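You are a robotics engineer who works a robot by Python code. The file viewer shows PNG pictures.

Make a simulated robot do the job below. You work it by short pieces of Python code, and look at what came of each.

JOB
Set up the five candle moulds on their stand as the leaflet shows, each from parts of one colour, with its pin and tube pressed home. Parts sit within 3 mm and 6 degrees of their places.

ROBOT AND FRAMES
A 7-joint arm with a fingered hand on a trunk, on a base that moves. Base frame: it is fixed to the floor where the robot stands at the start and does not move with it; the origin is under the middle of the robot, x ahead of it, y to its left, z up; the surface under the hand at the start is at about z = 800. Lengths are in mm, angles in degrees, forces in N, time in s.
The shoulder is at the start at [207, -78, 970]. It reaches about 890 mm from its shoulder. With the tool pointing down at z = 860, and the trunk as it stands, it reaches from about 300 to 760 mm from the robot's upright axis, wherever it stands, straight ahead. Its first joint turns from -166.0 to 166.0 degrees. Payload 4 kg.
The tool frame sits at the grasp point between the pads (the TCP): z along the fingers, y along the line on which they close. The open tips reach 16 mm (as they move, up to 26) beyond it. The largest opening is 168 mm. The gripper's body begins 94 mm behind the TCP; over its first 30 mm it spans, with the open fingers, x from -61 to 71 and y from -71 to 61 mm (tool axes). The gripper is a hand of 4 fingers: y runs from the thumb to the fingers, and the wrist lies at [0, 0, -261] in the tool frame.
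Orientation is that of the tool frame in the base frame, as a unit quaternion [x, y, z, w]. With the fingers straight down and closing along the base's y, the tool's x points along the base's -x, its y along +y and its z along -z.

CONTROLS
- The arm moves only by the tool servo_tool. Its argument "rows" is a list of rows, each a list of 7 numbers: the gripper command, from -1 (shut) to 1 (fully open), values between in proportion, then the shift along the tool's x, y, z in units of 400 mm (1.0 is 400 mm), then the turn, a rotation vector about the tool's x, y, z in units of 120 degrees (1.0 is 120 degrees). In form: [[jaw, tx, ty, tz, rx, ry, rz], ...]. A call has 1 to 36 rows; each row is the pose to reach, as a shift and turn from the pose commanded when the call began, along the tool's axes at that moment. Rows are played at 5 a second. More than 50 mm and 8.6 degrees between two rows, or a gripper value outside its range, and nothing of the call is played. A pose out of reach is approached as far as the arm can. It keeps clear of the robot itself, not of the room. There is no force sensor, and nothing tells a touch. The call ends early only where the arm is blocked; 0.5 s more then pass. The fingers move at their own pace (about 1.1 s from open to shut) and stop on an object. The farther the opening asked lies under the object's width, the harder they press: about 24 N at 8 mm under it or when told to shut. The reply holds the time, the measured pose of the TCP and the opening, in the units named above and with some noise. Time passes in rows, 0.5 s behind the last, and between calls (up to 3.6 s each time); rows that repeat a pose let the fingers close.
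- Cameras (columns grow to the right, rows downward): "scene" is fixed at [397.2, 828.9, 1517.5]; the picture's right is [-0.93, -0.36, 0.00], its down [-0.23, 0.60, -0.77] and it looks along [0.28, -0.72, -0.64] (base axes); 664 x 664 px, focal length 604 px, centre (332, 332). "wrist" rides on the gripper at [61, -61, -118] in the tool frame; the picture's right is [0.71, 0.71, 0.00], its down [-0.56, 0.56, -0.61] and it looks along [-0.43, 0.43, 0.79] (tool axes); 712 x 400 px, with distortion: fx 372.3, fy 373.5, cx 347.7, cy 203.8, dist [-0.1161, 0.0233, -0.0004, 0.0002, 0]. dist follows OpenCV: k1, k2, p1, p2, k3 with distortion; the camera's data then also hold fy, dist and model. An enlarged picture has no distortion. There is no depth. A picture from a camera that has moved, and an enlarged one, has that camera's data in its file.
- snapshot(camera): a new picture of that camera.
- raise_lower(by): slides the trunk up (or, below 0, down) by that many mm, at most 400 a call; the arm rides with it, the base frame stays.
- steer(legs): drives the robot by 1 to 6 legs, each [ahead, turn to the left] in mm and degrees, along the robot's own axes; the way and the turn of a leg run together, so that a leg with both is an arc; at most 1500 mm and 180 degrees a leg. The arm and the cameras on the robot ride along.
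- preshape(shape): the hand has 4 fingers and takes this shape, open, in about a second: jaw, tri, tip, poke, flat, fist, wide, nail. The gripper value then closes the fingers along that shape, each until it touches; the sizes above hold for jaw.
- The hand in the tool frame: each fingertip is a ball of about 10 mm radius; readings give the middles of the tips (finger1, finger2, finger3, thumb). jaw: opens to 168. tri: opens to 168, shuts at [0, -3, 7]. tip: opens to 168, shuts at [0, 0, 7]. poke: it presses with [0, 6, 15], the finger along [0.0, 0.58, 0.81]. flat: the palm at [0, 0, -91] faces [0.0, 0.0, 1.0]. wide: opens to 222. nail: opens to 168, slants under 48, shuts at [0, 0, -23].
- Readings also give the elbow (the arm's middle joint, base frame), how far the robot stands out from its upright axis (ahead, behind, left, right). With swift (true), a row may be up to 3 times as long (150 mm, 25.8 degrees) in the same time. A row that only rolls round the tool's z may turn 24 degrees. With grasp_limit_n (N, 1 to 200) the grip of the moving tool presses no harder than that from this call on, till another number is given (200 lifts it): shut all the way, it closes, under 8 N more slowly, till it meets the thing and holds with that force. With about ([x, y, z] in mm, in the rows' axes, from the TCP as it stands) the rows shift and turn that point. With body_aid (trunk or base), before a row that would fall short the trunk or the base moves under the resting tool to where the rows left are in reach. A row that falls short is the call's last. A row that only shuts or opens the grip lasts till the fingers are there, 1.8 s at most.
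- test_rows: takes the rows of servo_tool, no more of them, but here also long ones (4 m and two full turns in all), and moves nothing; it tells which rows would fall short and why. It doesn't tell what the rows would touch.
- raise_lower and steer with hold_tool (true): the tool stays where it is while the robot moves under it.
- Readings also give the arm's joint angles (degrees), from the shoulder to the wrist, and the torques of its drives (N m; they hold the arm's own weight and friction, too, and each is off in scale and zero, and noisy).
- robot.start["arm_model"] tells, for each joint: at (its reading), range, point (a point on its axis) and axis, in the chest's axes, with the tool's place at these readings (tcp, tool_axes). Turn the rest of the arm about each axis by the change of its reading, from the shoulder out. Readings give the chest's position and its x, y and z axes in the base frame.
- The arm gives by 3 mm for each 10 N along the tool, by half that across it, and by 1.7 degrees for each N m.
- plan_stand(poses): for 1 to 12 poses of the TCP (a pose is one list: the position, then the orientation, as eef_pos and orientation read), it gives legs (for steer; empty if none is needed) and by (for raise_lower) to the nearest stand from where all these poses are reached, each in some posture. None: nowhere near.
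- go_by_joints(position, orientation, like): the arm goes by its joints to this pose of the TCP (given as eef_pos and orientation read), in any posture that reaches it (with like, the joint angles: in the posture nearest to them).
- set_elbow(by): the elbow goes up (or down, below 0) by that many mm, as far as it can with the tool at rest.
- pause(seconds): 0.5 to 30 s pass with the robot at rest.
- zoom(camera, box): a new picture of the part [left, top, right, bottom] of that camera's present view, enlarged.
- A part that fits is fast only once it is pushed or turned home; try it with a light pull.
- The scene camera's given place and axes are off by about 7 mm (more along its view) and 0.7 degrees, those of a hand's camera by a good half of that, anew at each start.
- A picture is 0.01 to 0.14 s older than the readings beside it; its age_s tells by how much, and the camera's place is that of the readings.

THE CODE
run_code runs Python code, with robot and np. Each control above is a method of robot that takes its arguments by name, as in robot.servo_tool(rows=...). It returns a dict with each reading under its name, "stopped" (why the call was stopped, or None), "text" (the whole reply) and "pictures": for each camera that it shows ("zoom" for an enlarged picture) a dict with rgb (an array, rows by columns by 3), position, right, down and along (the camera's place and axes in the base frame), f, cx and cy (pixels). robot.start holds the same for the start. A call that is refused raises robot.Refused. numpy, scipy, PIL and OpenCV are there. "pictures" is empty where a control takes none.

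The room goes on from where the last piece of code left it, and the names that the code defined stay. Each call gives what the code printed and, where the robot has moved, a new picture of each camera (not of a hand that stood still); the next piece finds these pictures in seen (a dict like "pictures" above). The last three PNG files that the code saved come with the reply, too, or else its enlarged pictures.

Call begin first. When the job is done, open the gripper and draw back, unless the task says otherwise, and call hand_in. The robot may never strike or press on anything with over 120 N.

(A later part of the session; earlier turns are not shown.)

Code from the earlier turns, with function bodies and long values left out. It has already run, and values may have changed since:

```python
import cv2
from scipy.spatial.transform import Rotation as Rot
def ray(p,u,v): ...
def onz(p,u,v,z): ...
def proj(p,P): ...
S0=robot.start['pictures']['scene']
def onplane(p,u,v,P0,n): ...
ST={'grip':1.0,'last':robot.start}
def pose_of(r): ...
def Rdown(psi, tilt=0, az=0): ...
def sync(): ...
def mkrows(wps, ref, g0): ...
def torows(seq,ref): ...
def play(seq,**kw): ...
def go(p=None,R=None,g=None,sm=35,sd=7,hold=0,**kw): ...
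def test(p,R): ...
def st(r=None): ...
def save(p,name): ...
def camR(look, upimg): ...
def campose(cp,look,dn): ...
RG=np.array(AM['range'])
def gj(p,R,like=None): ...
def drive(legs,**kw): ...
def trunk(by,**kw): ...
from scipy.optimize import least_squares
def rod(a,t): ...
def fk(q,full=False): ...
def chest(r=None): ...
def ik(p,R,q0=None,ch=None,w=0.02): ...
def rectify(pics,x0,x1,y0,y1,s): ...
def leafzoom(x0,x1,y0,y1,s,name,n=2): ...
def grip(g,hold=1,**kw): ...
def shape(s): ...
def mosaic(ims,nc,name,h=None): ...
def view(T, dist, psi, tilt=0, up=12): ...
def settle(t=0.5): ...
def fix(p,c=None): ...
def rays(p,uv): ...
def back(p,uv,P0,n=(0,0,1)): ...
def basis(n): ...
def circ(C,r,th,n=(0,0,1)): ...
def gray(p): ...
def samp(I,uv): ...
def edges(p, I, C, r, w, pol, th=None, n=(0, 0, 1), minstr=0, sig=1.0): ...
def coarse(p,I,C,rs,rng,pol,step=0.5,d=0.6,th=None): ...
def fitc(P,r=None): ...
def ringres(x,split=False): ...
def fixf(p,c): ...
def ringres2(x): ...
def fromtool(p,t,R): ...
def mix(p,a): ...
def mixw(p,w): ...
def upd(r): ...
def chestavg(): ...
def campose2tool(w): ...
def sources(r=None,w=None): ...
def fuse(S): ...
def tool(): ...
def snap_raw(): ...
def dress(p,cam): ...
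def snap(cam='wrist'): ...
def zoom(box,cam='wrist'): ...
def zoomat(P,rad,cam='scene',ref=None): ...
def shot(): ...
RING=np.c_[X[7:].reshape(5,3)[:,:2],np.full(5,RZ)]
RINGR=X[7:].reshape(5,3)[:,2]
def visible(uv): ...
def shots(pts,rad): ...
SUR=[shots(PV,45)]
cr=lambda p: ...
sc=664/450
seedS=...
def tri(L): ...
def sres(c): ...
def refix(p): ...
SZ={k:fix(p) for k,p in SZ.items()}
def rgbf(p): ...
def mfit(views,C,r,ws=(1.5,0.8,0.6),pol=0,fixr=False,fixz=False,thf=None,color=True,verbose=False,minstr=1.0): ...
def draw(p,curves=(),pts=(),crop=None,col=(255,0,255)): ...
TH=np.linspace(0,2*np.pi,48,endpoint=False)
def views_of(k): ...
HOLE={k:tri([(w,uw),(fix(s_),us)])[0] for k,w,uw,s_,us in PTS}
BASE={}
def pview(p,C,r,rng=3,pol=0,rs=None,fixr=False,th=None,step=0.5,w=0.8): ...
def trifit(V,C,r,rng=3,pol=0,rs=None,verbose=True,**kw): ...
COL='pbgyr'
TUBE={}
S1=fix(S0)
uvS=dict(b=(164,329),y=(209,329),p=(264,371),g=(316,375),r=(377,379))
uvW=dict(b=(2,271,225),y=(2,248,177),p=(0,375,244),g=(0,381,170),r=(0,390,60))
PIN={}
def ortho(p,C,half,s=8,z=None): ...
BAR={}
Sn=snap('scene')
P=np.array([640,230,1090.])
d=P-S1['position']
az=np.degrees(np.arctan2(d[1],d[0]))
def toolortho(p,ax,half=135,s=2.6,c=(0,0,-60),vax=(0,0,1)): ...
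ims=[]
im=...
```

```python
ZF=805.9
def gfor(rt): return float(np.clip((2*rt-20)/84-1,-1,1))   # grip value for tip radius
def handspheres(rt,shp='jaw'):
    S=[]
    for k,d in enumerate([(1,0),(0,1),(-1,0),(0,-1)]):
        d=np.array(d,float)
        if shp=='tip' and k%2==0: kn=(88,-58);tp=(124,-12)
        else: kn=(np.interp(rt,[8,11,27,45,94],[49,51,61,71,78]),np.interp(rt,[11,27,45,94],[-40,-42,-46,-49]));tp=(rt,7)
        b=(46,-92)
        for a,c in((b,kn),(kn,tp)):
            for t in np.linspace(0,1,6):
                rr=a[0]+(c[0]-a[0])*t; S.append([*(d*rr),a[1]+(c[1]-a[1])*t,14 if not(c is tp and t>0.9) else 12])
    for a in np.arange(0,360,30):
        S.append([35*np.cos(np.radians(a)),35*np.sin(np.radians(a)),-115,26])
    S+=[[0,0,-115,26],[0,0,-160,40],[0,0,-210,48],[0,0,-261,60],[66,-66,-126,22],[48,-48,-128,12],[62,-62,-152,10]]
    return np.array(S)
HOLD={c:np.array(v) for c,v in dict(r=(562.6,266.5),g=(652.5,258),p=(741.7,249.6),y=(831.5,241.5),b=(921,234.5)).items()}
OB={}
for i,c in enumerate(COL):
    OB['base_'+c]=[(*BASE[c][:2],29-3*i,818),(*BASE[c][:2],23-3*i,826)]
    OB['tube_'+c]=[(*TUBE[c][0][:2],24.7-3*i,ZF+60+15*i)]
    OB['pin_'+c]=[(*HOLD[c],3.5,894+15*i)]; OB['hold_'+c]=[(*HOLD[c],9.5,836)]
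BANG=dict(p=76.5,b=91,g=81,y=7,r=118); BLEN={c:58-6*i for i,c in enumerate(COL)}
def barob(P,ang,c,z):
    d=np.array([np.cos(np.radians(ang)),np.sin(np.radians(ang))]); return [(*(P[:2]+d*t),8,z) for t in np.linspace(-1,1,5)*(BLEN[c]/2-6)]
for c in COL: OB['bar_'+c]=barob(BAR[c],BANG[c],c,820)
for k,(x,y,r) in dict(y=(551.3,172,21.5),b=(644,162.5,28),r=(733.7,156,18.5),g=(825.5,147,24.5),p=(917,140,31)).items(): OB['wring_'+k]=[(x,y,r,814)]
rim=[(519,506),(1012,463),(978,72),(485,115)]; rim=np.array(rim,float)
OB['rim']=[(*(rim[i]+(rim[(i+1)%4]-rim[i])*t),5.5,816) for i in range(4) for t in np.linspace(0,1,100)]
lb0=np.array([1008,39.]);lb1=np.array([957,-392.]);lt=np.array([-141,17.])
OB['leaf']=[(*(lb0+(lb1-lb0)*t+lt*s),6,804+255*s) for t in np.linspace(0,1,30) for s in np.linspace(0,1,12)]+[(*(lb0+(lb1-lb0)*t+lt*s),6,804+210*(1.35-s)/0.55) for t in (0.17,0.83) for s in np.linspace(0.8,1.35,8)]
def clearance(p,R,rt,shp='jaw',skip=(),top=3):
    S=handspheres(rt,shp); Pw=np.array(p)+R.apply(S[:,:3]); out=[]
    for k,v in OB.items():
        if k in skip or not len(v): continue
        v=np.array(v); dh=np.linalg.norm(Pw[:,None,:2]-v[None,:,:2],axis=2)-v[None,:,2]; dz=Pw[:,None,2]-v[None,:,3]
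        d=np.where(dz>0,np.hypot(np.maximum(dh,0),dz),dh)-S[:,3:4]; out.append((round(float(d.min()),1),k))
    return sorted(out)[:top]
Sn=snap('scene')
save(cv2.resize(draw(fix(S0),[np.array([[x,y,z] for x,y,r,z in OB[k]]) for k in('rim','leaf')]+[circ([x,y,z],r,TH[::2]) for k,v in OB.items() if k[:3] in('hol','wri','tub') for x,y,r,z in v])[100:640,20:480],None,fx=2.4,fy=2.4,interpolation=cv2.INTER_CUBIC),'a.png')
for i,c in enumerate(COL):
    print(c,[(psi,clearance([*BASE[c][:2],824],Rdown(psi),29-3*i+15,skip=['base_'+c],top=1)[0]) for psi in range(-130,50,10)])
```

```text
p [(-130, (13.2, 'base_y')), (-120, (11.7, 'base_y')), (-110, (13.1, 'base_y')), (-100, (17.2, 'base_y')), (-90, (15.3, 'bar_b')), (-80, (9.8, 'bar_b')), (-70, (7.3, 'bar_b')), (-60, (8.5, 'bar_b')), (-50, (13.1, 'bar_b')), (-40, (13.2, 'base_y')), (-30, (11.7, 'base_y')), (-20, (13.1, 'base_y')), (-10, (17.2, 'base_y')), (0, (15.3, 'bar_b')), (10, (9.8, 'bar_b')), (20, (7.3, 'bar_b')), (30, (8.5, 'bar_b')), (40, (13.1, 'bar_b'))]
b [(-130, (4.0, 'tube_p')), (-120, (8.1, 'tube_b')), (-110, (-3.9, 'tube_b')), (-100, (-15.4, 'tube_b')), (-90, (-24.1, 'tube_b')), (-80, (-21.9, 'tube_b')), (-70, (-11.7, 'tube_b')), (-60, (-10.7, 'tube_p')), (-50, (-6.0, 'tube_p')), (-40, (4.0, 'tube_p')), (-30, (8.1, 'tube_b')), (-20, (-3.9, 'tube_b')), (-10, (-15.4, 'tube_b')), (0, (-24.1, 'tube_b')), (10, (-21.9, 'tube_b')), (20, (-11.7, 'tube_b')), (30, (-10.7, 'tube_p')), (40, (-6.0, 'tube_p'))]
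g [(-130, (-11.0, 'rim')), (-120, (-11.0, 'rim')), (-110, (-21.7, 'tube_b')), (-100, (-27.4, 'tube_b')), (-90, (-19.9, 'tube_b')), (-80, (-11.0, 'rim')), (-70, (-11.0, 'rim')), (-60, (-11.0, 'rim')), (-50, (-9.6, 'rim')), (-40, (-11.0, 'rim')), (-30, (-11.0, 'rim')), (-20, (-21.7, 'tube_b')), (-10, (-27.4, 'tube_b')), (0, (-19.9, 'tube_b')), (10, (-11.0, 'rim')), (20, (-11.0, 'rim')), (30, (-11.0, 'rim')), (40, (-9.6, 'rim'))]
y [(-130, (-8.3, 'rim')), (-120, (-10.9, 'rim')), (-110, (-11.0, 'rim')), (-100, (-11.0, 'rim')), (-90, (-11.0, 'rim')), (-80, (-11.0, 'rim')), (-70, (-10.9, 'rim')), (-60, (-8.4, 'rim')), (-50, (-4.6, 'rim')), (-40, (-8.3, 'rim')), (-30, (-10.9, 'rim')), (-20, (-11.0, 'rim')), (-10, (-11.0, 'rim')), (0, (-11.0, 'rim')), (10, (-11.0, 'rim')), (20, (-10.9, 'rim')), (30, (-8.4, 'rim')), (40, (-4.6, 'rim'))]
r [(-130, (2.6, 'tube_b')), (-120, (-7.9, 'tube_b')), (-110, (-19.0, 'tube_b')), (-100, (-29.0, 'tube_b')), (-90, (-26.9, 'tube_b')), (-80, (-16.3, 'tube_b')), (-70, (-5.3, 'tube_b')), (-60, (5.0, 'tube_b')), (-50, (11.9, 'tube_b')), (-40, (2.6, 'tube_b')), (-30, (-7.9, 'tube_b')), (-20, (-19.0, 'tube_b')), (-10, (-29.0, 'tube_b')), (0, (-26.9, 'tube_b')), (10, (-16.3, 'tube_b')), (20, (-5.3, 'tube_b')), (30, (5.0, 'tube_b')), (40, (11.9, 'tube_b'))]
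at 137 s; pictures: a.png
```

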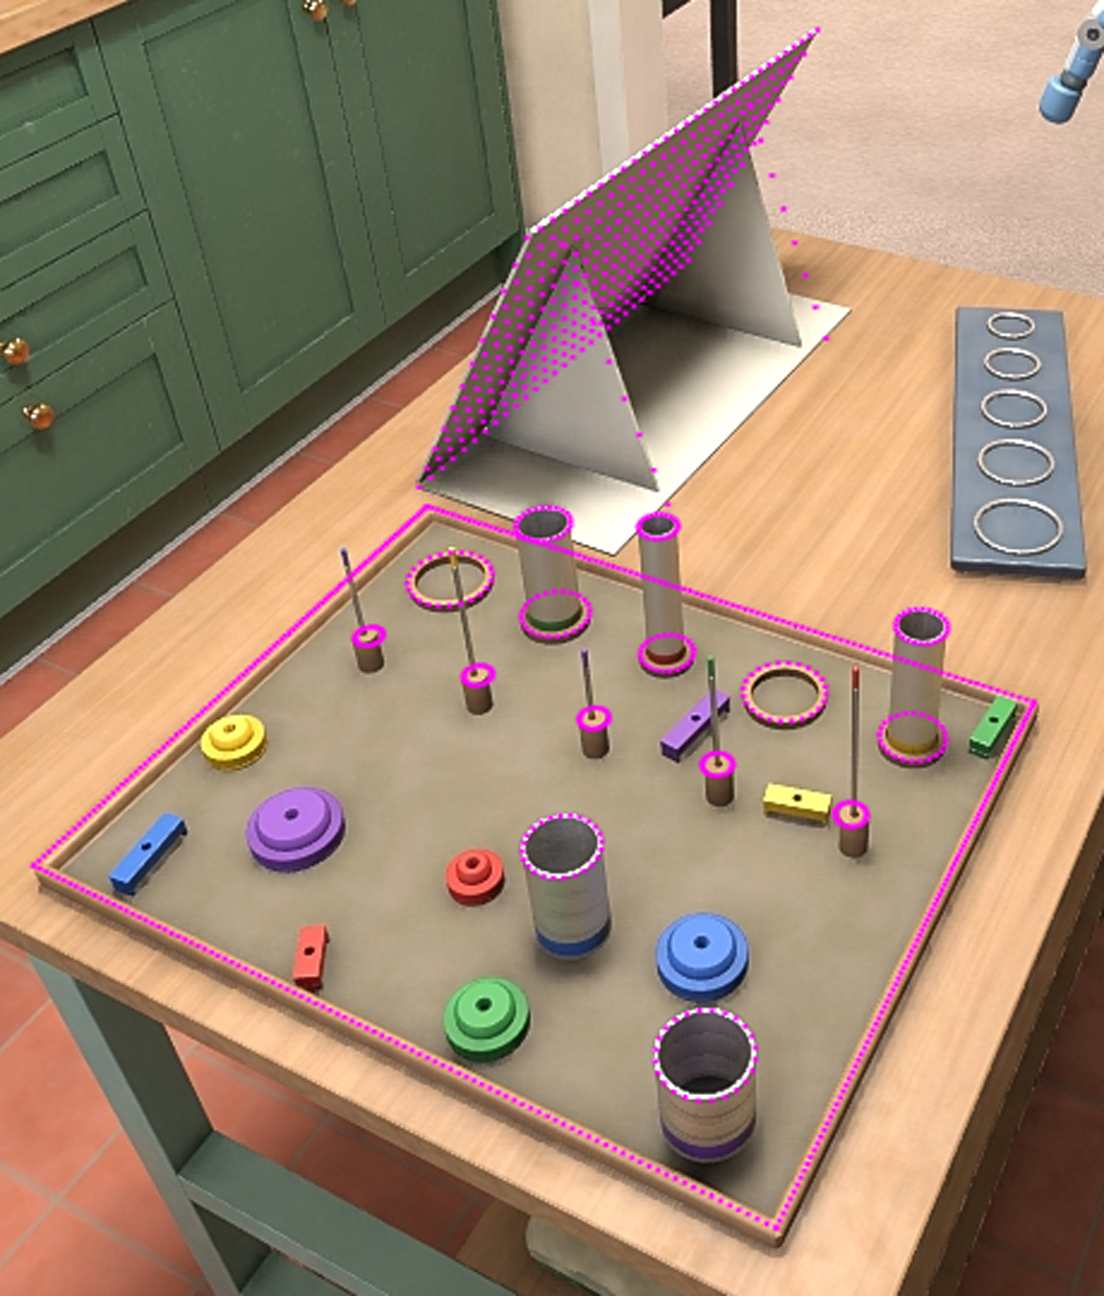

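```python
def rel(P,p=None):
    t,R=p['tool'] if p else tool(); return R.inv().apply(np.array(P)-t)
def seebase(c,C,rng=2.0):
    i=COL.index(c); z=zoomat(C,42,'wrist'); P,r,e,n=pview(z,C,20-3*i,rng=rng,fixr=True); return P,z,e
psi=-32
print([(a,clearance([*BASE['b'][:2],824],Rdown(a),40,skip=['base_b'],top=2)) for a in (-36,-34,-32,-30)])
go([612,376,1030],Rdown(psi),g=gfor(40));st()
go([*BASE['b'][:2],920],sm=20);settle();st();print(ST['last']['fingertips'])
def report(c='b'):
    P,z,e=seebase(c,BASE[c]); S=z['src']; cm=ST['cmd'][0]
    print('vis',z['tool'][0]-(P-BASE[c])-cm,'| cam',S[0][0]-cm,'tcp',S[1][0]-cm,'fk',S[2][0]-cm,'fused',z['tool'][0]-cm,round(e,2)); return z
z=report()
for d in [(1,0,0),(1,0,0),(-1,0,0),(-1,0,0),(0,1,0),(0,1,0),(0,-0.5,0),(0,-0.5,0),(0,-0.5,0),(0,-0.5,0)]:
    go(ST['cmd'][0]+d,hold=2); print(d,end=' '); z=report()
save(draw(z,[circ(BASE['b'],17,TH)]),'a.png')
```

```text
[(-36, [(8.6, 'tube_p'), (14.7, 'tube_b')]), (-34, [(10.9, 'tube_p'), (12.5, 'tube_b')]), (-32, [(10.3, 'tube_b'), (13.2, 'tube_p')]), (-30, [(8.0, 'tube_b'), (15.5, 'tube_p')])]
pos [ 612.9  376.9 1029.9] err [ 0.9  0.9 -0.1] angerr [-0.06 -0.22  0.2 ] gap 59.7 q [-92.9, 65.7, 47.3, 42.3, -34.9, 90.2, -0.9] base [108.5, -11.0, -4.8] trunk [-587.0, 3.0] t 138.7
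pos [611.9 378.  920. ] err [-0.34  1.39  0.  ] angerr [ 0.05 -0.25 -0.05] gap 59.7 q [-108.1, 82.9, 73.2, 16.5, -39.5, 90.1, 1.9] base [108.5, -11.0, -4.8] trunk [-587.0, 3.0] t 140.9
[[38.9, 0.4, 6.8], [-0.4, 39.7, 7.8], [-39.2, 0.7, 7.1], [0.2, -39.0, 6.7]]
vis [0.25 0.86 0.98] | cam [0.85 0.36 1.7 ] tcp [-0.34  1.39  0.  ] fk [0.69 0.71 1.15] fused [0.44 0.8  0.98] 0.05
(1, 0, 0) vis [1.16 0.51 0.76] | cam [0.19 1.29 0.35] tcp [ 1.36 -0.01 -0.8 ] fk [1.37 0.14 2.06] fused [1.03 0.43 0.76] 0.11
(1, 0, 0) vis [0.95 0.7  0.28] | cam [-0.29  1.5   0.27] tcp [ 0.86  0.19 -1.  ] fk [0.75 0.1  1.14] fused [0.48 0.52 0.28] 0.14
(-1, 0, 0) vis [1.52 0.56 1.33] | cam [3.15 1.06 1.03] tcp [2.26 0.59 1.2 ] fk [1.43 1.01 1.61] fused [2.16 0.9  1.33] 0.05
(-1, 0, 0) vis [1.2  0.11 2.01] | cam [ 2.29 -0.87  1.96] tcp [ 2.26 -0.31  1.3 ] fk [ 1.45 -0.08  2.52] fused [ 1.92 -0.37  2.01] 0.09
(0, 1, 0) vis [1.19 0.64 1.05] | cam [1.76 0.13 1.66] tcp [ 1.66 -0.01  0.3 ] fk [0.82 0.52 1.14] fused [1.33 0.26 1.05] 0.1
(0, 1, 0) vis [1.22 0.78 1.25] | cam [2.18 1.85 1.36] tcp [ 1.36 -0.11  0.6 ] fk [1.74 0.62 1.61] fused [1.75 0.76 1.25] 0.08
(0, -0.5, 0) vis [1.07 0.35 0.34] | cam [1.52 0.96 0.87] tcp [ 1.56 -0.61 -0.7 ] fk [0.88 0.04 0.68] fused [1.26 0.12 0.34] 0.1
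(0, -0.5, 0) vis [1.04 0.91 0.45] | cam [1.62 1.55 0.76] tcp [ 1.66 -0.01 -0.9 ] fk [1.25 0.68 1.15] fused [1.47 0.73 0.45] 0.1
(0, -0.5, 0) vis [0.38 0.48 0.34] | cam [ 0.74  0.44 -0.05] tcp [ 0.86 -0.51 -0.5 ] fk [0.01 0.98 1.15] fused [0.46 0.4  0.34] 0.09
(0, -0.5, 0) vis [0.49 0.82 0.33] | cam [ 0.84  0.8  -0.06] tcp [ 0.96 -0.11 -0.5 ] fk [0.69 0.71 1.15] fused [0.81 0.5  0.33] 0.09
at 148 s; pictures: scene, wrist, a.png
```

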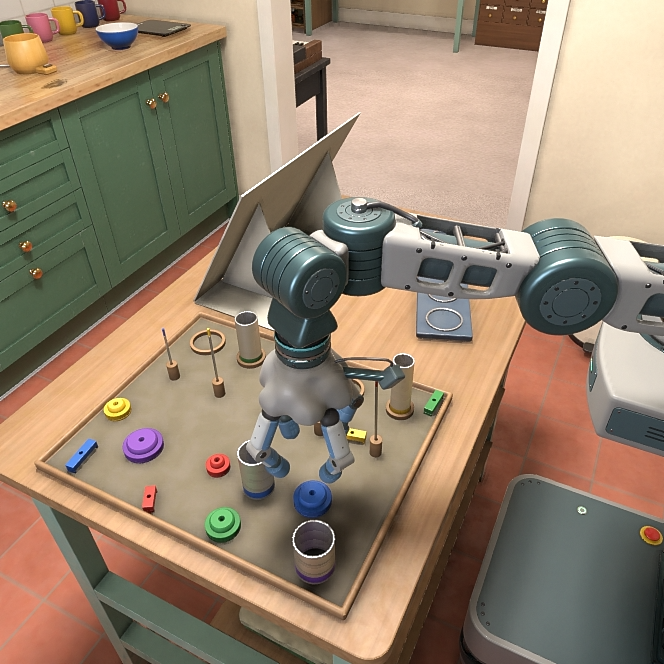

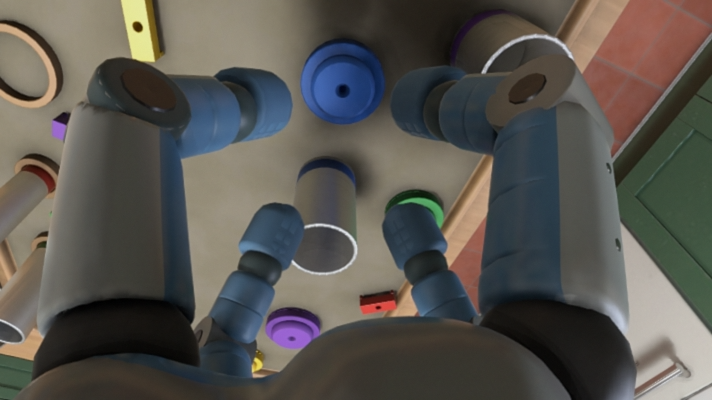

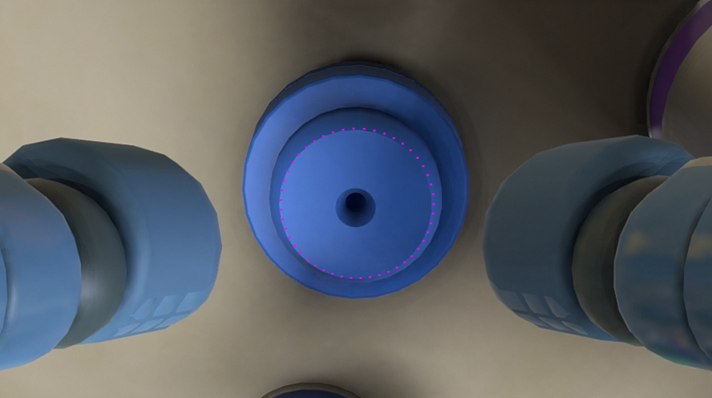

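```python
def mono(p,C,r,ws=(1.0,0.6,0.5),pol=0,n=(0,0,1),th=None):
    # 3D centre of a circle of known radius from one picture
    C=np.array(C,float); I=rgbf(p) if pol==0 else gray(p)
    for w in ws:
        uv,s=edges(p,I,C,r,w,pol,minstr=1.0,n=n,th=th)
        f=lambda x:np.linalg.norm(back(p,uv,x,n)-x,axis=1)-r
        so=least_squares(f,C,loss='cauchy',f_scale=0.1); C=so.x
    return C,float(np.median(np.abs(so.fun)))
def whereami(c,B):
    P,z,e=seebase(c,B); Q,e=mono(z,P,19.92-3*COL.index(c)); return z['tool'][0]-(Q-B),z,e
B=BASE['b']
go(ST['cmd'][0]+[-0.6,-0.7,0]+[0,0,-60],sm=15,hold=1);st()
me,z,e=whereami('b',B); print(me-ST['cmd'][0],z['tool'][0]-ST['cmd'][0],e)
go(np.r_[ST['cmd'][0][:2]+(B-me)[:2],830],sm=8,hold=1);st()
for k in range(6):
    me,z,e=whereami('b',B); print('cmd z',ST['cmd'][0][2],'vis',me-np.r_[B[:2],0],'fused',z['tool'][0]-np.r_[B[:2],0],round(e,2),ST['last']['joint torques'],np.array(ST['last']['fingertips'])[:,2])
    if k<5: go(ST['cmd'][0]+[0,0,-2],hold=1)
save(zoomat(B,70),'a.png')
```

```text
pos [614.1 376.  860.2] err [2.46 0.09 0.2 ] angerr [ 0.05 -0.25 -0.05] gap 59.7 q [-108.8, 83.8, 86.3, 3.5, -39.8, 90.1, 2.0] base [108.5, -11.0, -4.8] trunk [-587.0, 3.0] t 149.7
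[ 3.13 -0.69 -1.38] [1.95 0.17 0.1 ] 0.10655872164970859
pos [610.9 376.5 828.1] err [ 1.78 -0.8  -1.9 ] angerr [ 0.14  0.08 -0.05] gap 59.7 q [-114.8, 85.4, 87.8, 5.7, -4.0, 86.5, -29.4] base [108.5, -11.0, -4.8] trunk [-587.0, 3.0] t 151.0
cmd z 830.0 vis [ -1.3    0.65 829.81] fused [ -0.94   0.72 831.15] 0.05 [-1.21, 0.47, -19.87, -4.9, 0.09, 0.12, -0.08] [6.8 7.8 7.1 6.7]
cmd z 828.0 vis [ -1.79   1.63 828.53] fused [ -0.71   1.68 828.43] 0.05 [-1.07, 0.53, -19.87, -5.01, 0.12, 0.08, -0.07] [6.8 7.8 7.1 6.7]
cmd z 826.0 vis [ -2.55   0.77 827.97] fused [ -2.11   0.49 827.42] 0.05 [-0.53, 0.39, -19.69, -4.71, 0.13, 0.01, -0.1] [6.8 7.8 7.1 6.7]
cmd z 824.0 vis [ -2.57   0.99 825.14] fused [ -1.74   1.37 823.99] 0.05 [-1.17, 0.92, -19.76, -4.57, 0.0, 0.0, -0.02] [6.8 7.8 7.1 6.7]
cmd z 822.0 vis [ -2.5    1.24 824.78] fused [ -1.64   1.42 822.14] 0.05 [-0.94, 0.82, -18.54, -4.19, 0.18, 0.13, -0.07] [6.8 7.2 7.1 6.7]
cmd z 820.0 vis [ -2.52   1.19 824.58] fused [ -1.95   1.49 823.38] 0.05 [1.16, 0.64, -17.0, -3.5, 0.22, -0.26, -0.07] [5.8 7.2 5.4 6.3]
at 154 s; pictures: scene, wrist, a.png
```

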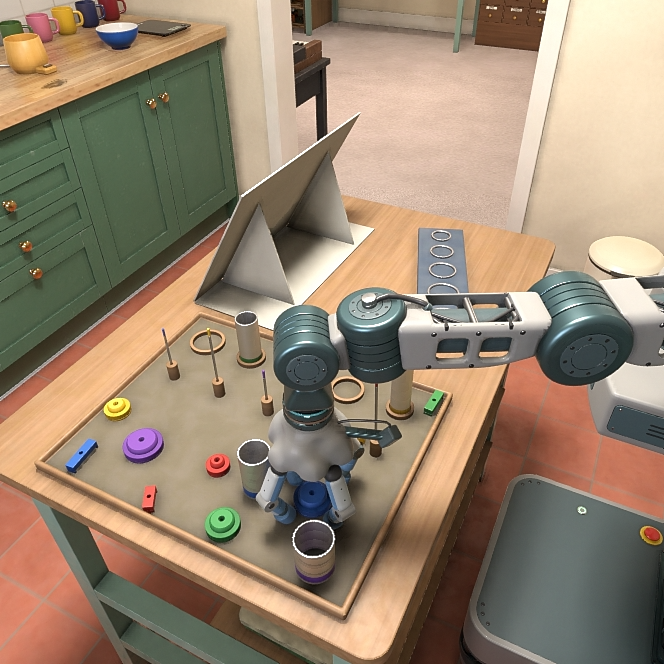

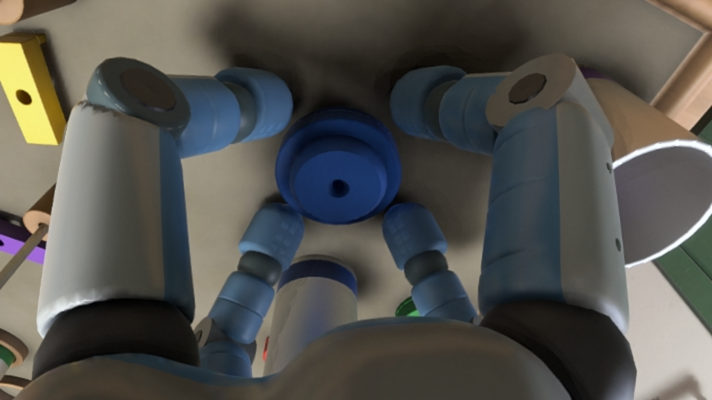

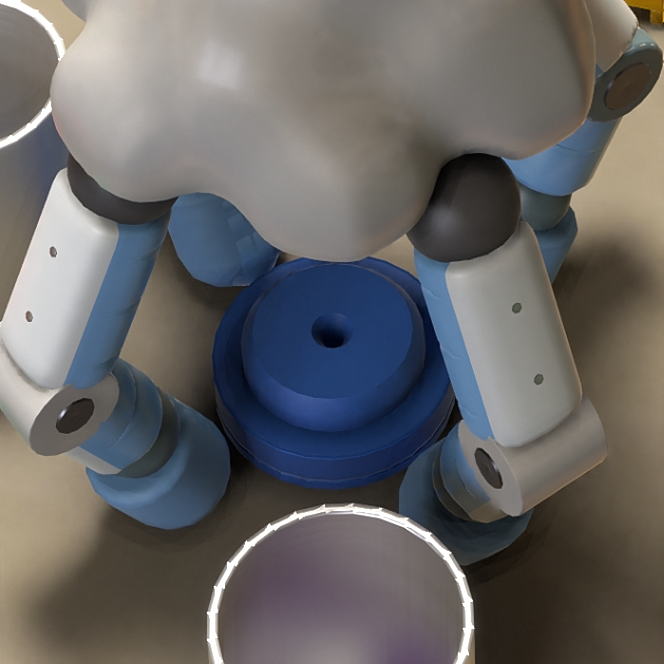

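```python
go(ST['cmd'][0]+[0,0,6],hold=1)
go(ST['cmd'][0]+[2.0,-1.1,-0.8],hold=1)
me,z,e=whereami('b',B); print(ST['cmd'][0],'vis',me-np.r_[B[:2],0],ST['last']['joint torques'])
r=grip(-1,3,grasp_limit_n=10); print(r['finger_gap'],r['fingertips'],r['joint torques'])
me,z,e=whereami('b',B); print('vis',me-np.r_[B[:2],0],'fused',z['tool'][0]-np.r_[B[:2],0]);z0=z
r=go(ST['cmd'][0]+[0,0,12],sm=4,hold=1); print(r['finger_gap'],r['fingertips'],r['joint torques'])
P,z,e=seebase('b',B+[0,0,12]); Q,e=mono(z,P,16.92); print('in hand',rel(Q,z),e)
save(zoomat(B,70),'a.png'); mosaic([z0,draw(z,[circ(Q,17,TH)])],2,'b.png')
```

```text
[611.12 376.2  825.2 ] vis [ -0.72  -0.47 826.08] [-0.32, 0.32, -20.06, -4.6, -0.02, 0.0, -0.02]
47.2 [[32.1, -0.1, 6.0], [-0.6, 33.6, 7.4], [-32.2, -0.4, 6.4], [0.0, -31.1, 5.7]] [-0.24, 0.3, -20.03, -4.72, 0.1, 0.06, -0.06]
vis [ -0.89  -0.36 825.99] fused [ -0.66  -0.42 824.42]
47.4 [[32.1, -0.1, 6.0], [-0.6, 33.6, 7.4], [-32.2, -0.4, 6.4], [0.0, -31.1, 5.7]] [0.24, 0.7, -20.74, -4.65, 0.14, 0.14, -0.06]
in hand [-0.53  0.89 -0.06] 0.055522362660795466
at 157 s; pictures: scene, wrist, a.png, b.png
```

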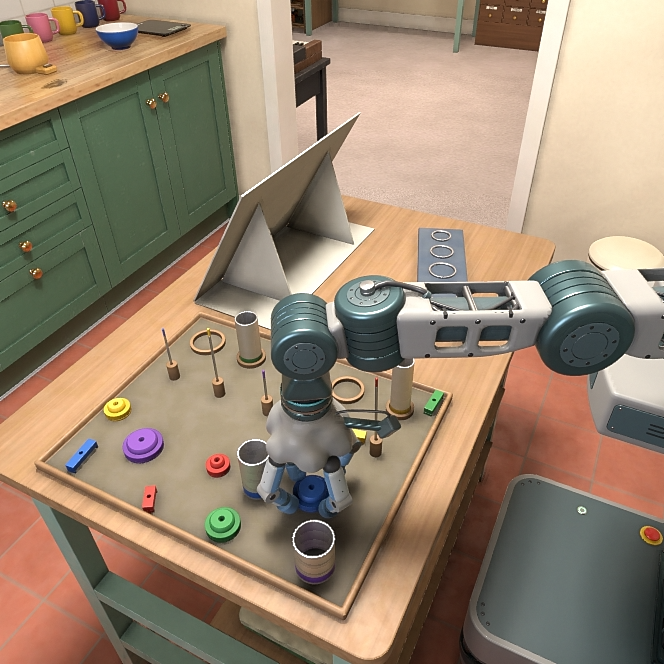

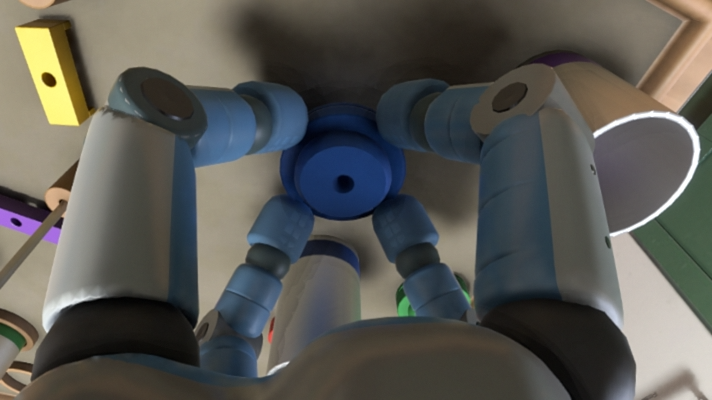

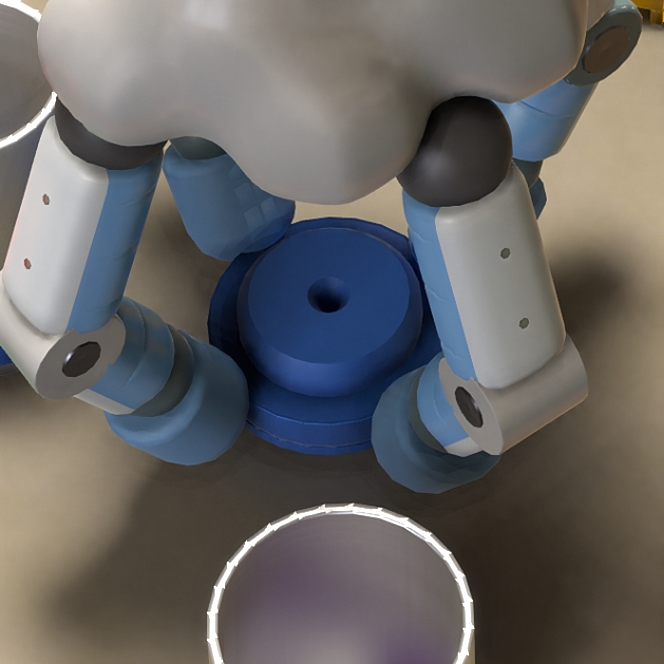

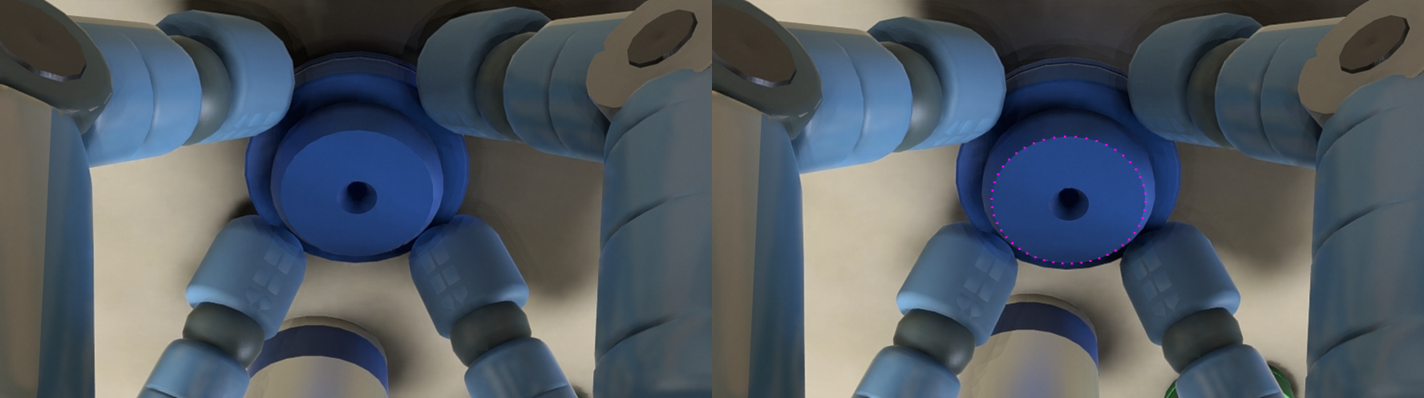

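```python
HB=rel(Q,z)
go(ST['cmd'][0]*[1,1,0]+[0,0,1015],sm=20);st()
go([*RING[1][:2],1015],Rdown(-30));st()
go([*RING[1][:2],870],sm=20,hold=1);st();print(ST['last']['fingertips'])
def ringloc(idx,verbose=True):
    # where the hand camera sees the rings, against where they are: gives the error of the tool pose
    W=snap(); E=[]
    for i in idx:
        z=zoomat(RING[i],45,'wrist',W); C,r,e,n=pview(z,RING[i],RINGR[i],rng=2,pol=-1,fixr=True); E.append((i,z,C,e,n))
        if verbose: print('  ring',i,C-RING[i],round(e,2),n)
    return E
E=ringloc([0,1,2])
t,R=tool(); Q,e=mono(E[1][1],t+R.apply(HB),16.92); print('in hand',rel(Q),e, 'base-ring',Q-RING[1])
zs=zoomat(RING[1]+[0,0,20],70)
mosaic([draw(z,[circ(C,RINGR[i],TH)]) for i,z,C,e,n in E],2,'a.png'); save(draw(zs,[circ(Q,17,TH),circ(RING[1],RINGR[1],TH)]),'b.png')
```

```text
pos [ 613.7  376.8 1015.8] err [2.58 0.6  0.8 ] angerr [ 0.11 -0.03  0.06] gap 47.4 q [-100.7, 71.1, 51.0, 40.0, -9.2, 89.0, -24.0] base [108.5, -11.0, -4.8] trunk [-589.0, 1.0] t 159.4
pos [ 561.2 -143.6 1014.3] err [ 1.96  0.17 -0.7 ] angerr [ 0.14  0.08 -0.27] gap 47.4 q [-90.4, 131.3, 51.7, 38.6, -60.8, 89.9, -44.8] base [108.5, -11.0, -4.8] trunk [-589.0, 1.0] t 163.2
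pos [ 561.2 -145.   870.5] err [ 1.96 -1.23  0.5 ] angerr [ 0.14  0.08 -0.27] gap 47.8 q [-95.2, 136.1, 84.6, 5.4, -81.7, 90.0, -23.7] base [108.5, -11.0, -4.8] trunk [-589.0, 1.0] t 165.3
[[32.1, -0.1, 6.0], [0.0, 32.0, 7.4], [-32.2, -0.4, 6.4], [0.2, -32.3, 6.6]]
  ring 0 [ 0.07 -0.22  0.  ] 0.06 52
  ring 1 [ 0.09 -0.38  0.  ] 0.07 41
  ring 2 [ 0.23 -0.3   0.  ] 0.08 40
in hand [-0.73  1.04 -0.41] 0.060144150356332915 base-ring [ 3.12  0.12 51.69]
at 165 s; pictures: scene, wrist, a.png, b.png
```

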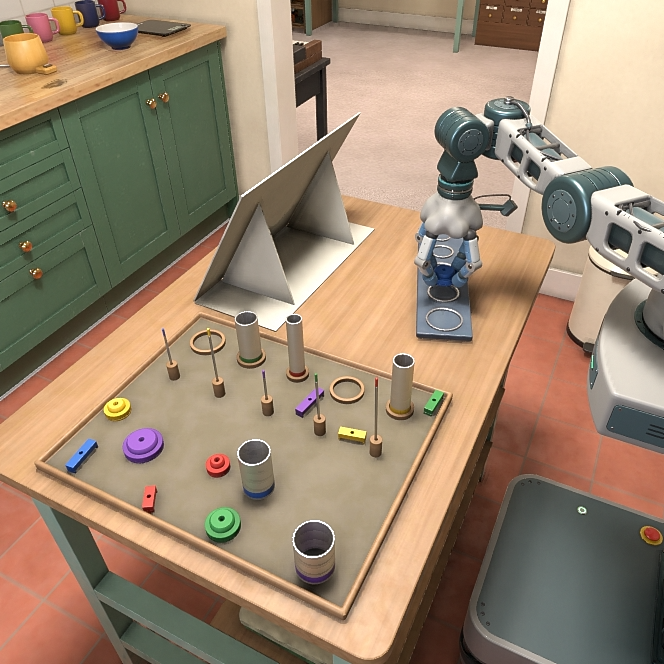

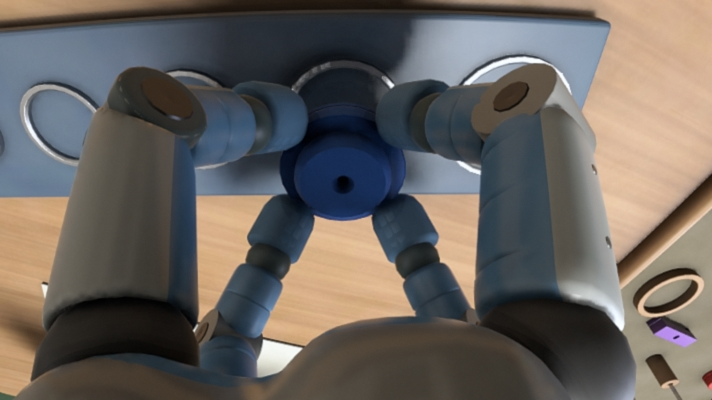

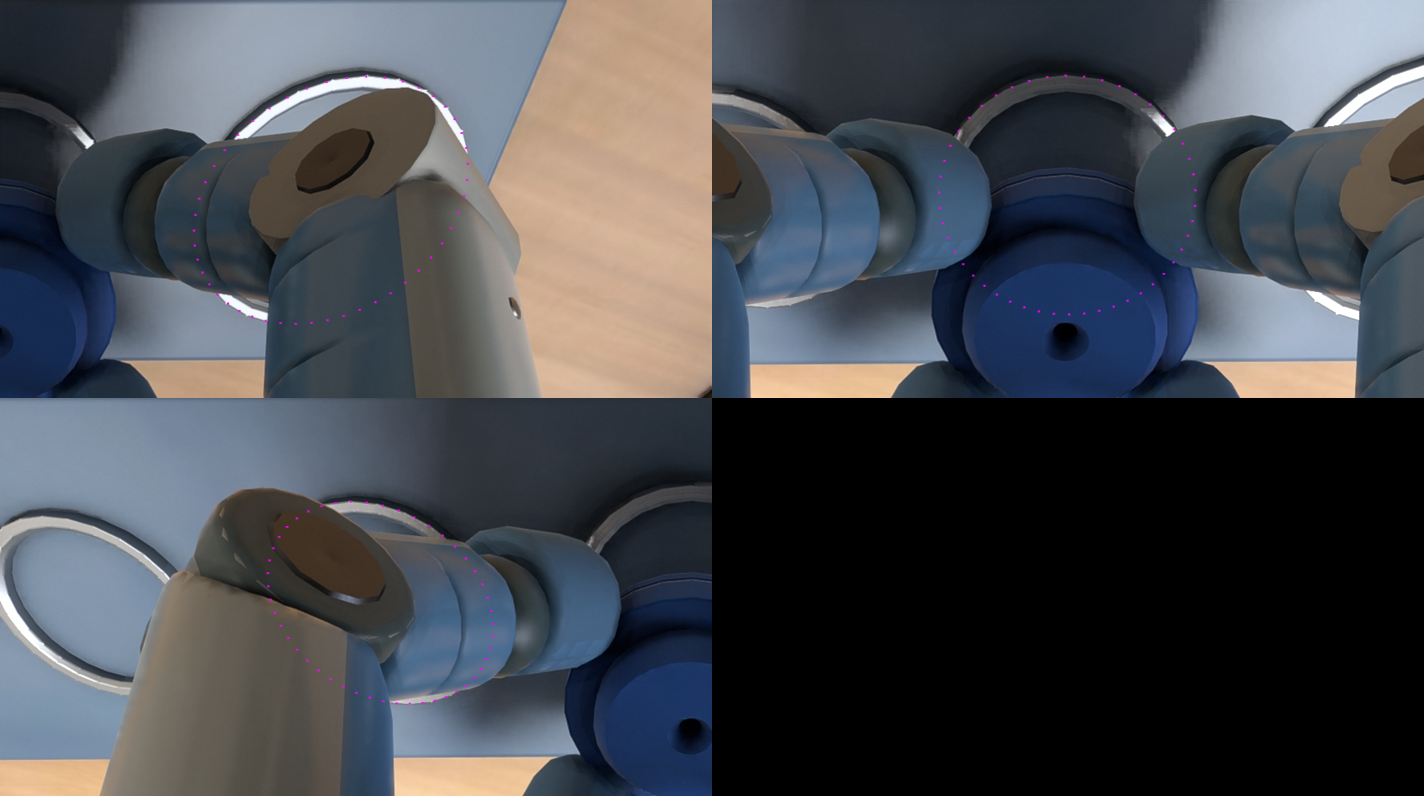

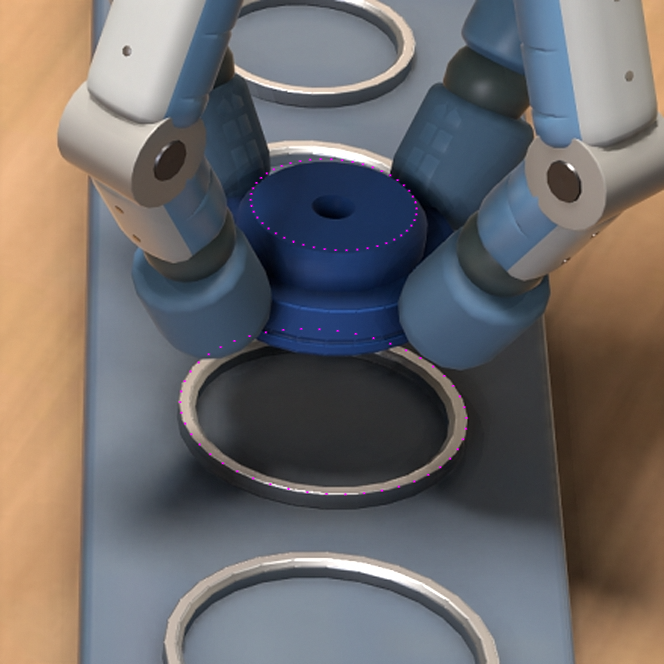

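```python
go(ST['cmd'][0]+[0,0,30]);
r=upd(robot.set_elbow(by=120)); print(r['text']); st()
```

```text
time: 166.6
eef_pos: [561.9, -143.7, 900.7]
orientation: [0.261, 0.965, 0.001, -0.001]
finger_gap: 47.2
shape: jaw
fingertips: [[32.1, -0.1, 6.0], [-0.4, 32.0, 6.0], [-32.2, -0.4, 6.4], [0.2, -32.3, 6.6]]
joint angles: [-95.5, 136.2, 78.1, 12.0, -82.0, 90.0, -23.3]
joint torques: [-0.51, 0.39, -19.14, -4.21, 0.07, 0.08, -0.05]
elbow: [352.6, -36.9, 1129.0]
out of reach, approached as far as the arm can: row 1
trunk travel left (down, up): [-589.0, 1.0]
robot x, y, heading: [108.5, -11.0, -4.8]
stands out: [537.0, 256.0, 267.0, 267.0]
chest position: [110.2, -8.7, 1106.8]
chest axes: [[0.9965, -0.0838, 0.0], [0.0838, 0.9965, -0.0001], [0.0001, 0.0001, 1.0]]
pos [ 561.9 -143.7  900.7] err [2.66 0.07 0.7 ] angerr [ 0.14  0.08 -0.27] gap 47.2 q [-95.5, 136.2, 78.1, 12.0, -82.0, 90.0, -23.3] base [108.5, -11.0, -4.8] trunk [-589.0, 1.0] t 166.6
at 167 s; pictures: scene, wrist
```

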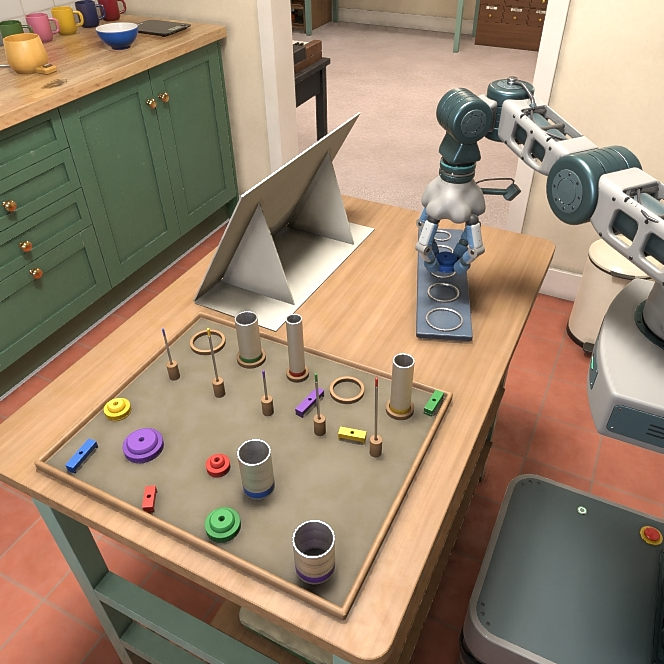

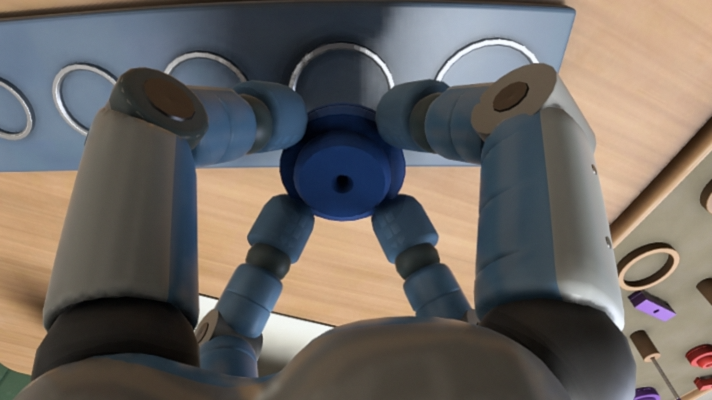

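```python
def ikq1(p,R,q1,q7=None,ch=None):
    c,C=ch or chestavg(); pl=C.T@(np.array(p)-c); Ml=C.T@R.as_matrix(); lo=RG[:,0]+2;hi=RG[:,1]-2
    wr=pl-Ml@[0,0,261]; j2=np.array([60+166*np.cos(np.radians(q1)),-166*np.sin(np.radians(q1))]); az=np.degrees(np.arctan2(*(wr[:2]-j2)[::-1]))
    psi=np.degrees(np.arctan2(-Ml[1,0],-Ml[0,0])); q7g=(az-psi-90+180)%360-180
    def f(x):
        a,M=fk(np.r_[q1,x]); return np.r_[a-pl,200*Rot.from_matrix(M@Ml.T).as_rotvec(),0.002*x[3]]
    x0=np.clip([-az-q1,25,100,0,55,q7g],lo[1:]+1,hi[1:]-1)
    s=least_squares(f,x0,bounds=(lo[1:],hi[1:])); return np.r_[q1,s.x],np.linalg.norm(s.fun[:6])
def jpath(q0,q1):
    c,C=chestavg(); out=[]
    for t in np.linspace(0,1,21):
        a,M=fk(np.array(q0)*(1-t)+np.array(q1)*t); out.append(np.r_[c+C@a,np.degrees(np.arccos(-(C@M)[2,2]))])
    return np.array(out)
go([520,-144,1080]);st()
for q1 in (-60,-40,-20,0,20,40):
    q,e=ikq1([520,-144,1080],Rdown(-30),q1); P=jpath(ST['last']['joint angles'],q); print(q,round(e,2),P.min(0),P.max(0))
    print('      low:',ikq1([*RING[1][:2],835],Rdown(-30),q1))
```

```text
pos [ 521.8 -144.5 1076.8] err [ 1.8 -0.5 -3.2] angerr [-0.    0.   -0.27] gap 46.9 q [-79.5, 127.3, 34.2, 55.9, -67.9, 89.9, -44.5] base [108.5, -11.0, -4.8] trunk [-589.0, 1.0] t 168.3
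code38:13: RuntimeWarning: invalid value encountered in arccos
  a,M=fk(np.array(q0)*(1-t)+np.array(q1)*t); out.append(np.r_[c+C@a,np.degrees(np.arccos(-(C@M)[2,2]))])
[ -60.    101.37   10.04   90.76   -0.03   79.21 -106.14] 0.0 [ 520.   -144.   1078.61     nan] [ 544.87 -133.52 1085.99     nan]
      low: (array([ -60.  ,   97.25,   37.27,  103.27,   -0.01,   39.46, -102.05]), np.float64(7.542001539834116e-09))
[ -40.     81.62   -2.5   105.61   -0.02   76.9  -106.4 ] 0.0 [ 520.   -144.   1078.61     nan] [ 554.29 -126.67 1093.66     nan]
      low: (array([ -40.  ,   76.78,   28.74,  119.33,   -0.  ,   31.94, -101.58]), np.float64(5.878501281893684e-09))
[ -20.     57.57  -14.23  117.24   -0.03   77.   -102.35] 0.0 [ 520.   -144.   1078.61     nan] [ 567.84 -116.51 1103.49     nan]
      low: (array([-20.  ,  52.25,  21.63, 132.46,  -0.  ,  25.91, -97.05]), np.float64(5.852638458242748e-09))
[  0.    27.32 -22.99 124.49  -0.04  78.51 -92.09] 0.0 [ 520.   -144.   1078.61     nan] [ 589.61 -101.38 1112.44     nan]
      low: (array([  0.  ,  22.52,  17.  , 140.83,  -0.01,  22.18, -87.32]), np.float64(7.035435372219562e-09))
[ 20.    -7.96 -25.23 126.15  -0.05  79.09 -76.8 ] 0.0 [ 520.   -144.   1078.61     nan] [ 621.36  -84.88 1114.95     nan]
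      low: (array([ 20.  , -10.68,  16.22, 142.22,  -0.01,  21.56, -74.12]), np.float64(8.722357576513226e-09))
[ 40.   -41.57 -19.68 121.89  -0.05  77.79 -63.19] 0.0 [ 520.   -144.   1078.61     nan] [ 657.23  -78.8  1108.9      nan]
      low: (array([ 40.  , -42.1 ,  19.6 , 136.16,  -0.01,  24.25, -62.7 ]), np.float64(1.0253627892975213e-08))
at 168 s; pictures: scene, wrist
```

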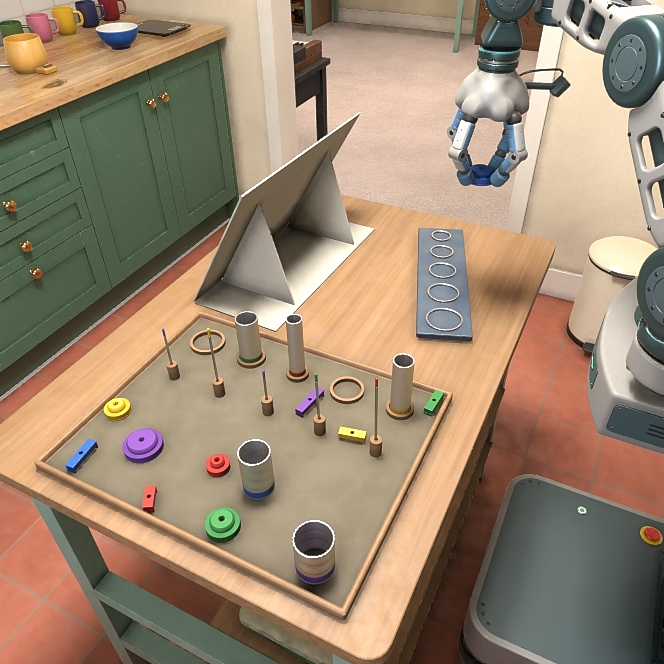

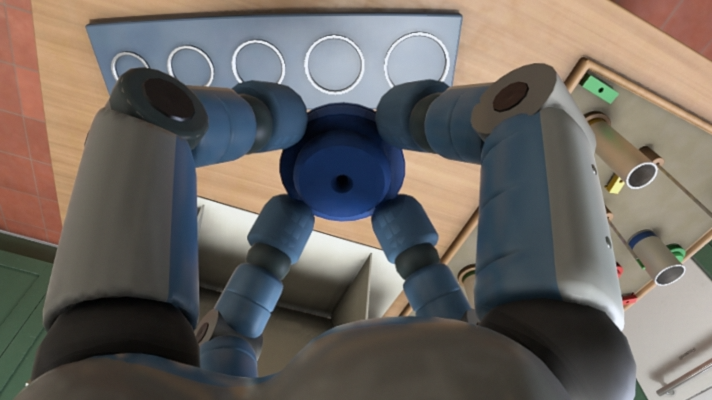

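```python
def jpath(q0,q1):
    c,C=chestavg(); out=[]
    for t in np.linspace(0,1,21):
        a,M=fk(np.array(q0)*(1-t)+np.array(q1)*t); out.append(np.r_[c+C@a,np.degrees(np.arccos(np.clip(-(C@M)[2,2],-1,1)))])
    return np.array(out)
q,e=ikq1([*RING[1][:2],1050],Rdown(-30),-35); print(q)
gj([*RING[1][:2],1050],Rdown(-30),like=q);st()
go([*RING[1][:2],850],sm=20,hold=1);st()
def heldbase(c,H):
    i=COL.index(c); t,R=tool(); C=t+R.apply(H); r=19.92-3*i
    zw=zoomat(C,42,'wrist'); zs=zoomat(C,55)
    Qm,e=mono(zw,C,r); a=pview(zw,Qm,r,rng=0,fixr=True); b=pview(zs,Qm,r,rng=1.5,fixr=True)
    Q,res=tri([(zw,proj(zw,a[0])[0]),(zs,proj(zs,b[0])[0])])
    print('  mono',Qm-RING[i],'scene',b[0]-RING[i],'tri',Q-RING[i],'res',np.linalg.norm(res[0])*2,'inhand',rel(Qm,zw)); return Qm,b[0],zw,zs
Qm,Qs,zw,zs=heldbase('b',HB)
mosaic([draw(zw,[circ(Qm,17,TH),circ(RING[1],RINGR[1],TH)]),draw(zs,[circ(Qs,17,TH),circ(RING[1],RINGR[1],TH)])],2,'a.png')
```

```text
[ -35.     71.1     1.52  107.14   -0.02   71.34 -100.88]
pos [ 559.1 -143.2 1049. ] err [-0.14  0.57 -1.  ] angerr [ 0.    0.   -0.27] gap 46.6 q [-33.4, 69.2, 0.4, 108.0, -0.1, 71.6, -100.3] base [108.5, -11.0, -4.8] trunk [-589.0, 1.0] t 171.4
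pos [ 559.8 -144.1  850.1] err [ 0.56 -0.33  0.1 ] angerr [ 0.14  0.08 -0.27] gap 46.6 q [-33.2, 68.9, 23.1, 124.1, 0.0, 32.9, -100.3] base [108.5, -11.0, -4.8] trunk [-589.0, 1.0] t 173.8
  mono [ 1.36  0.24 32.04] scene [ 0.47  3.13 32.04] tri [ 1.44  0.55 30.74] res 1.357085644806117 inhand [-0.52  0.59 -0.32]
at 174 s; pictures: scene, wrist, a.png
```

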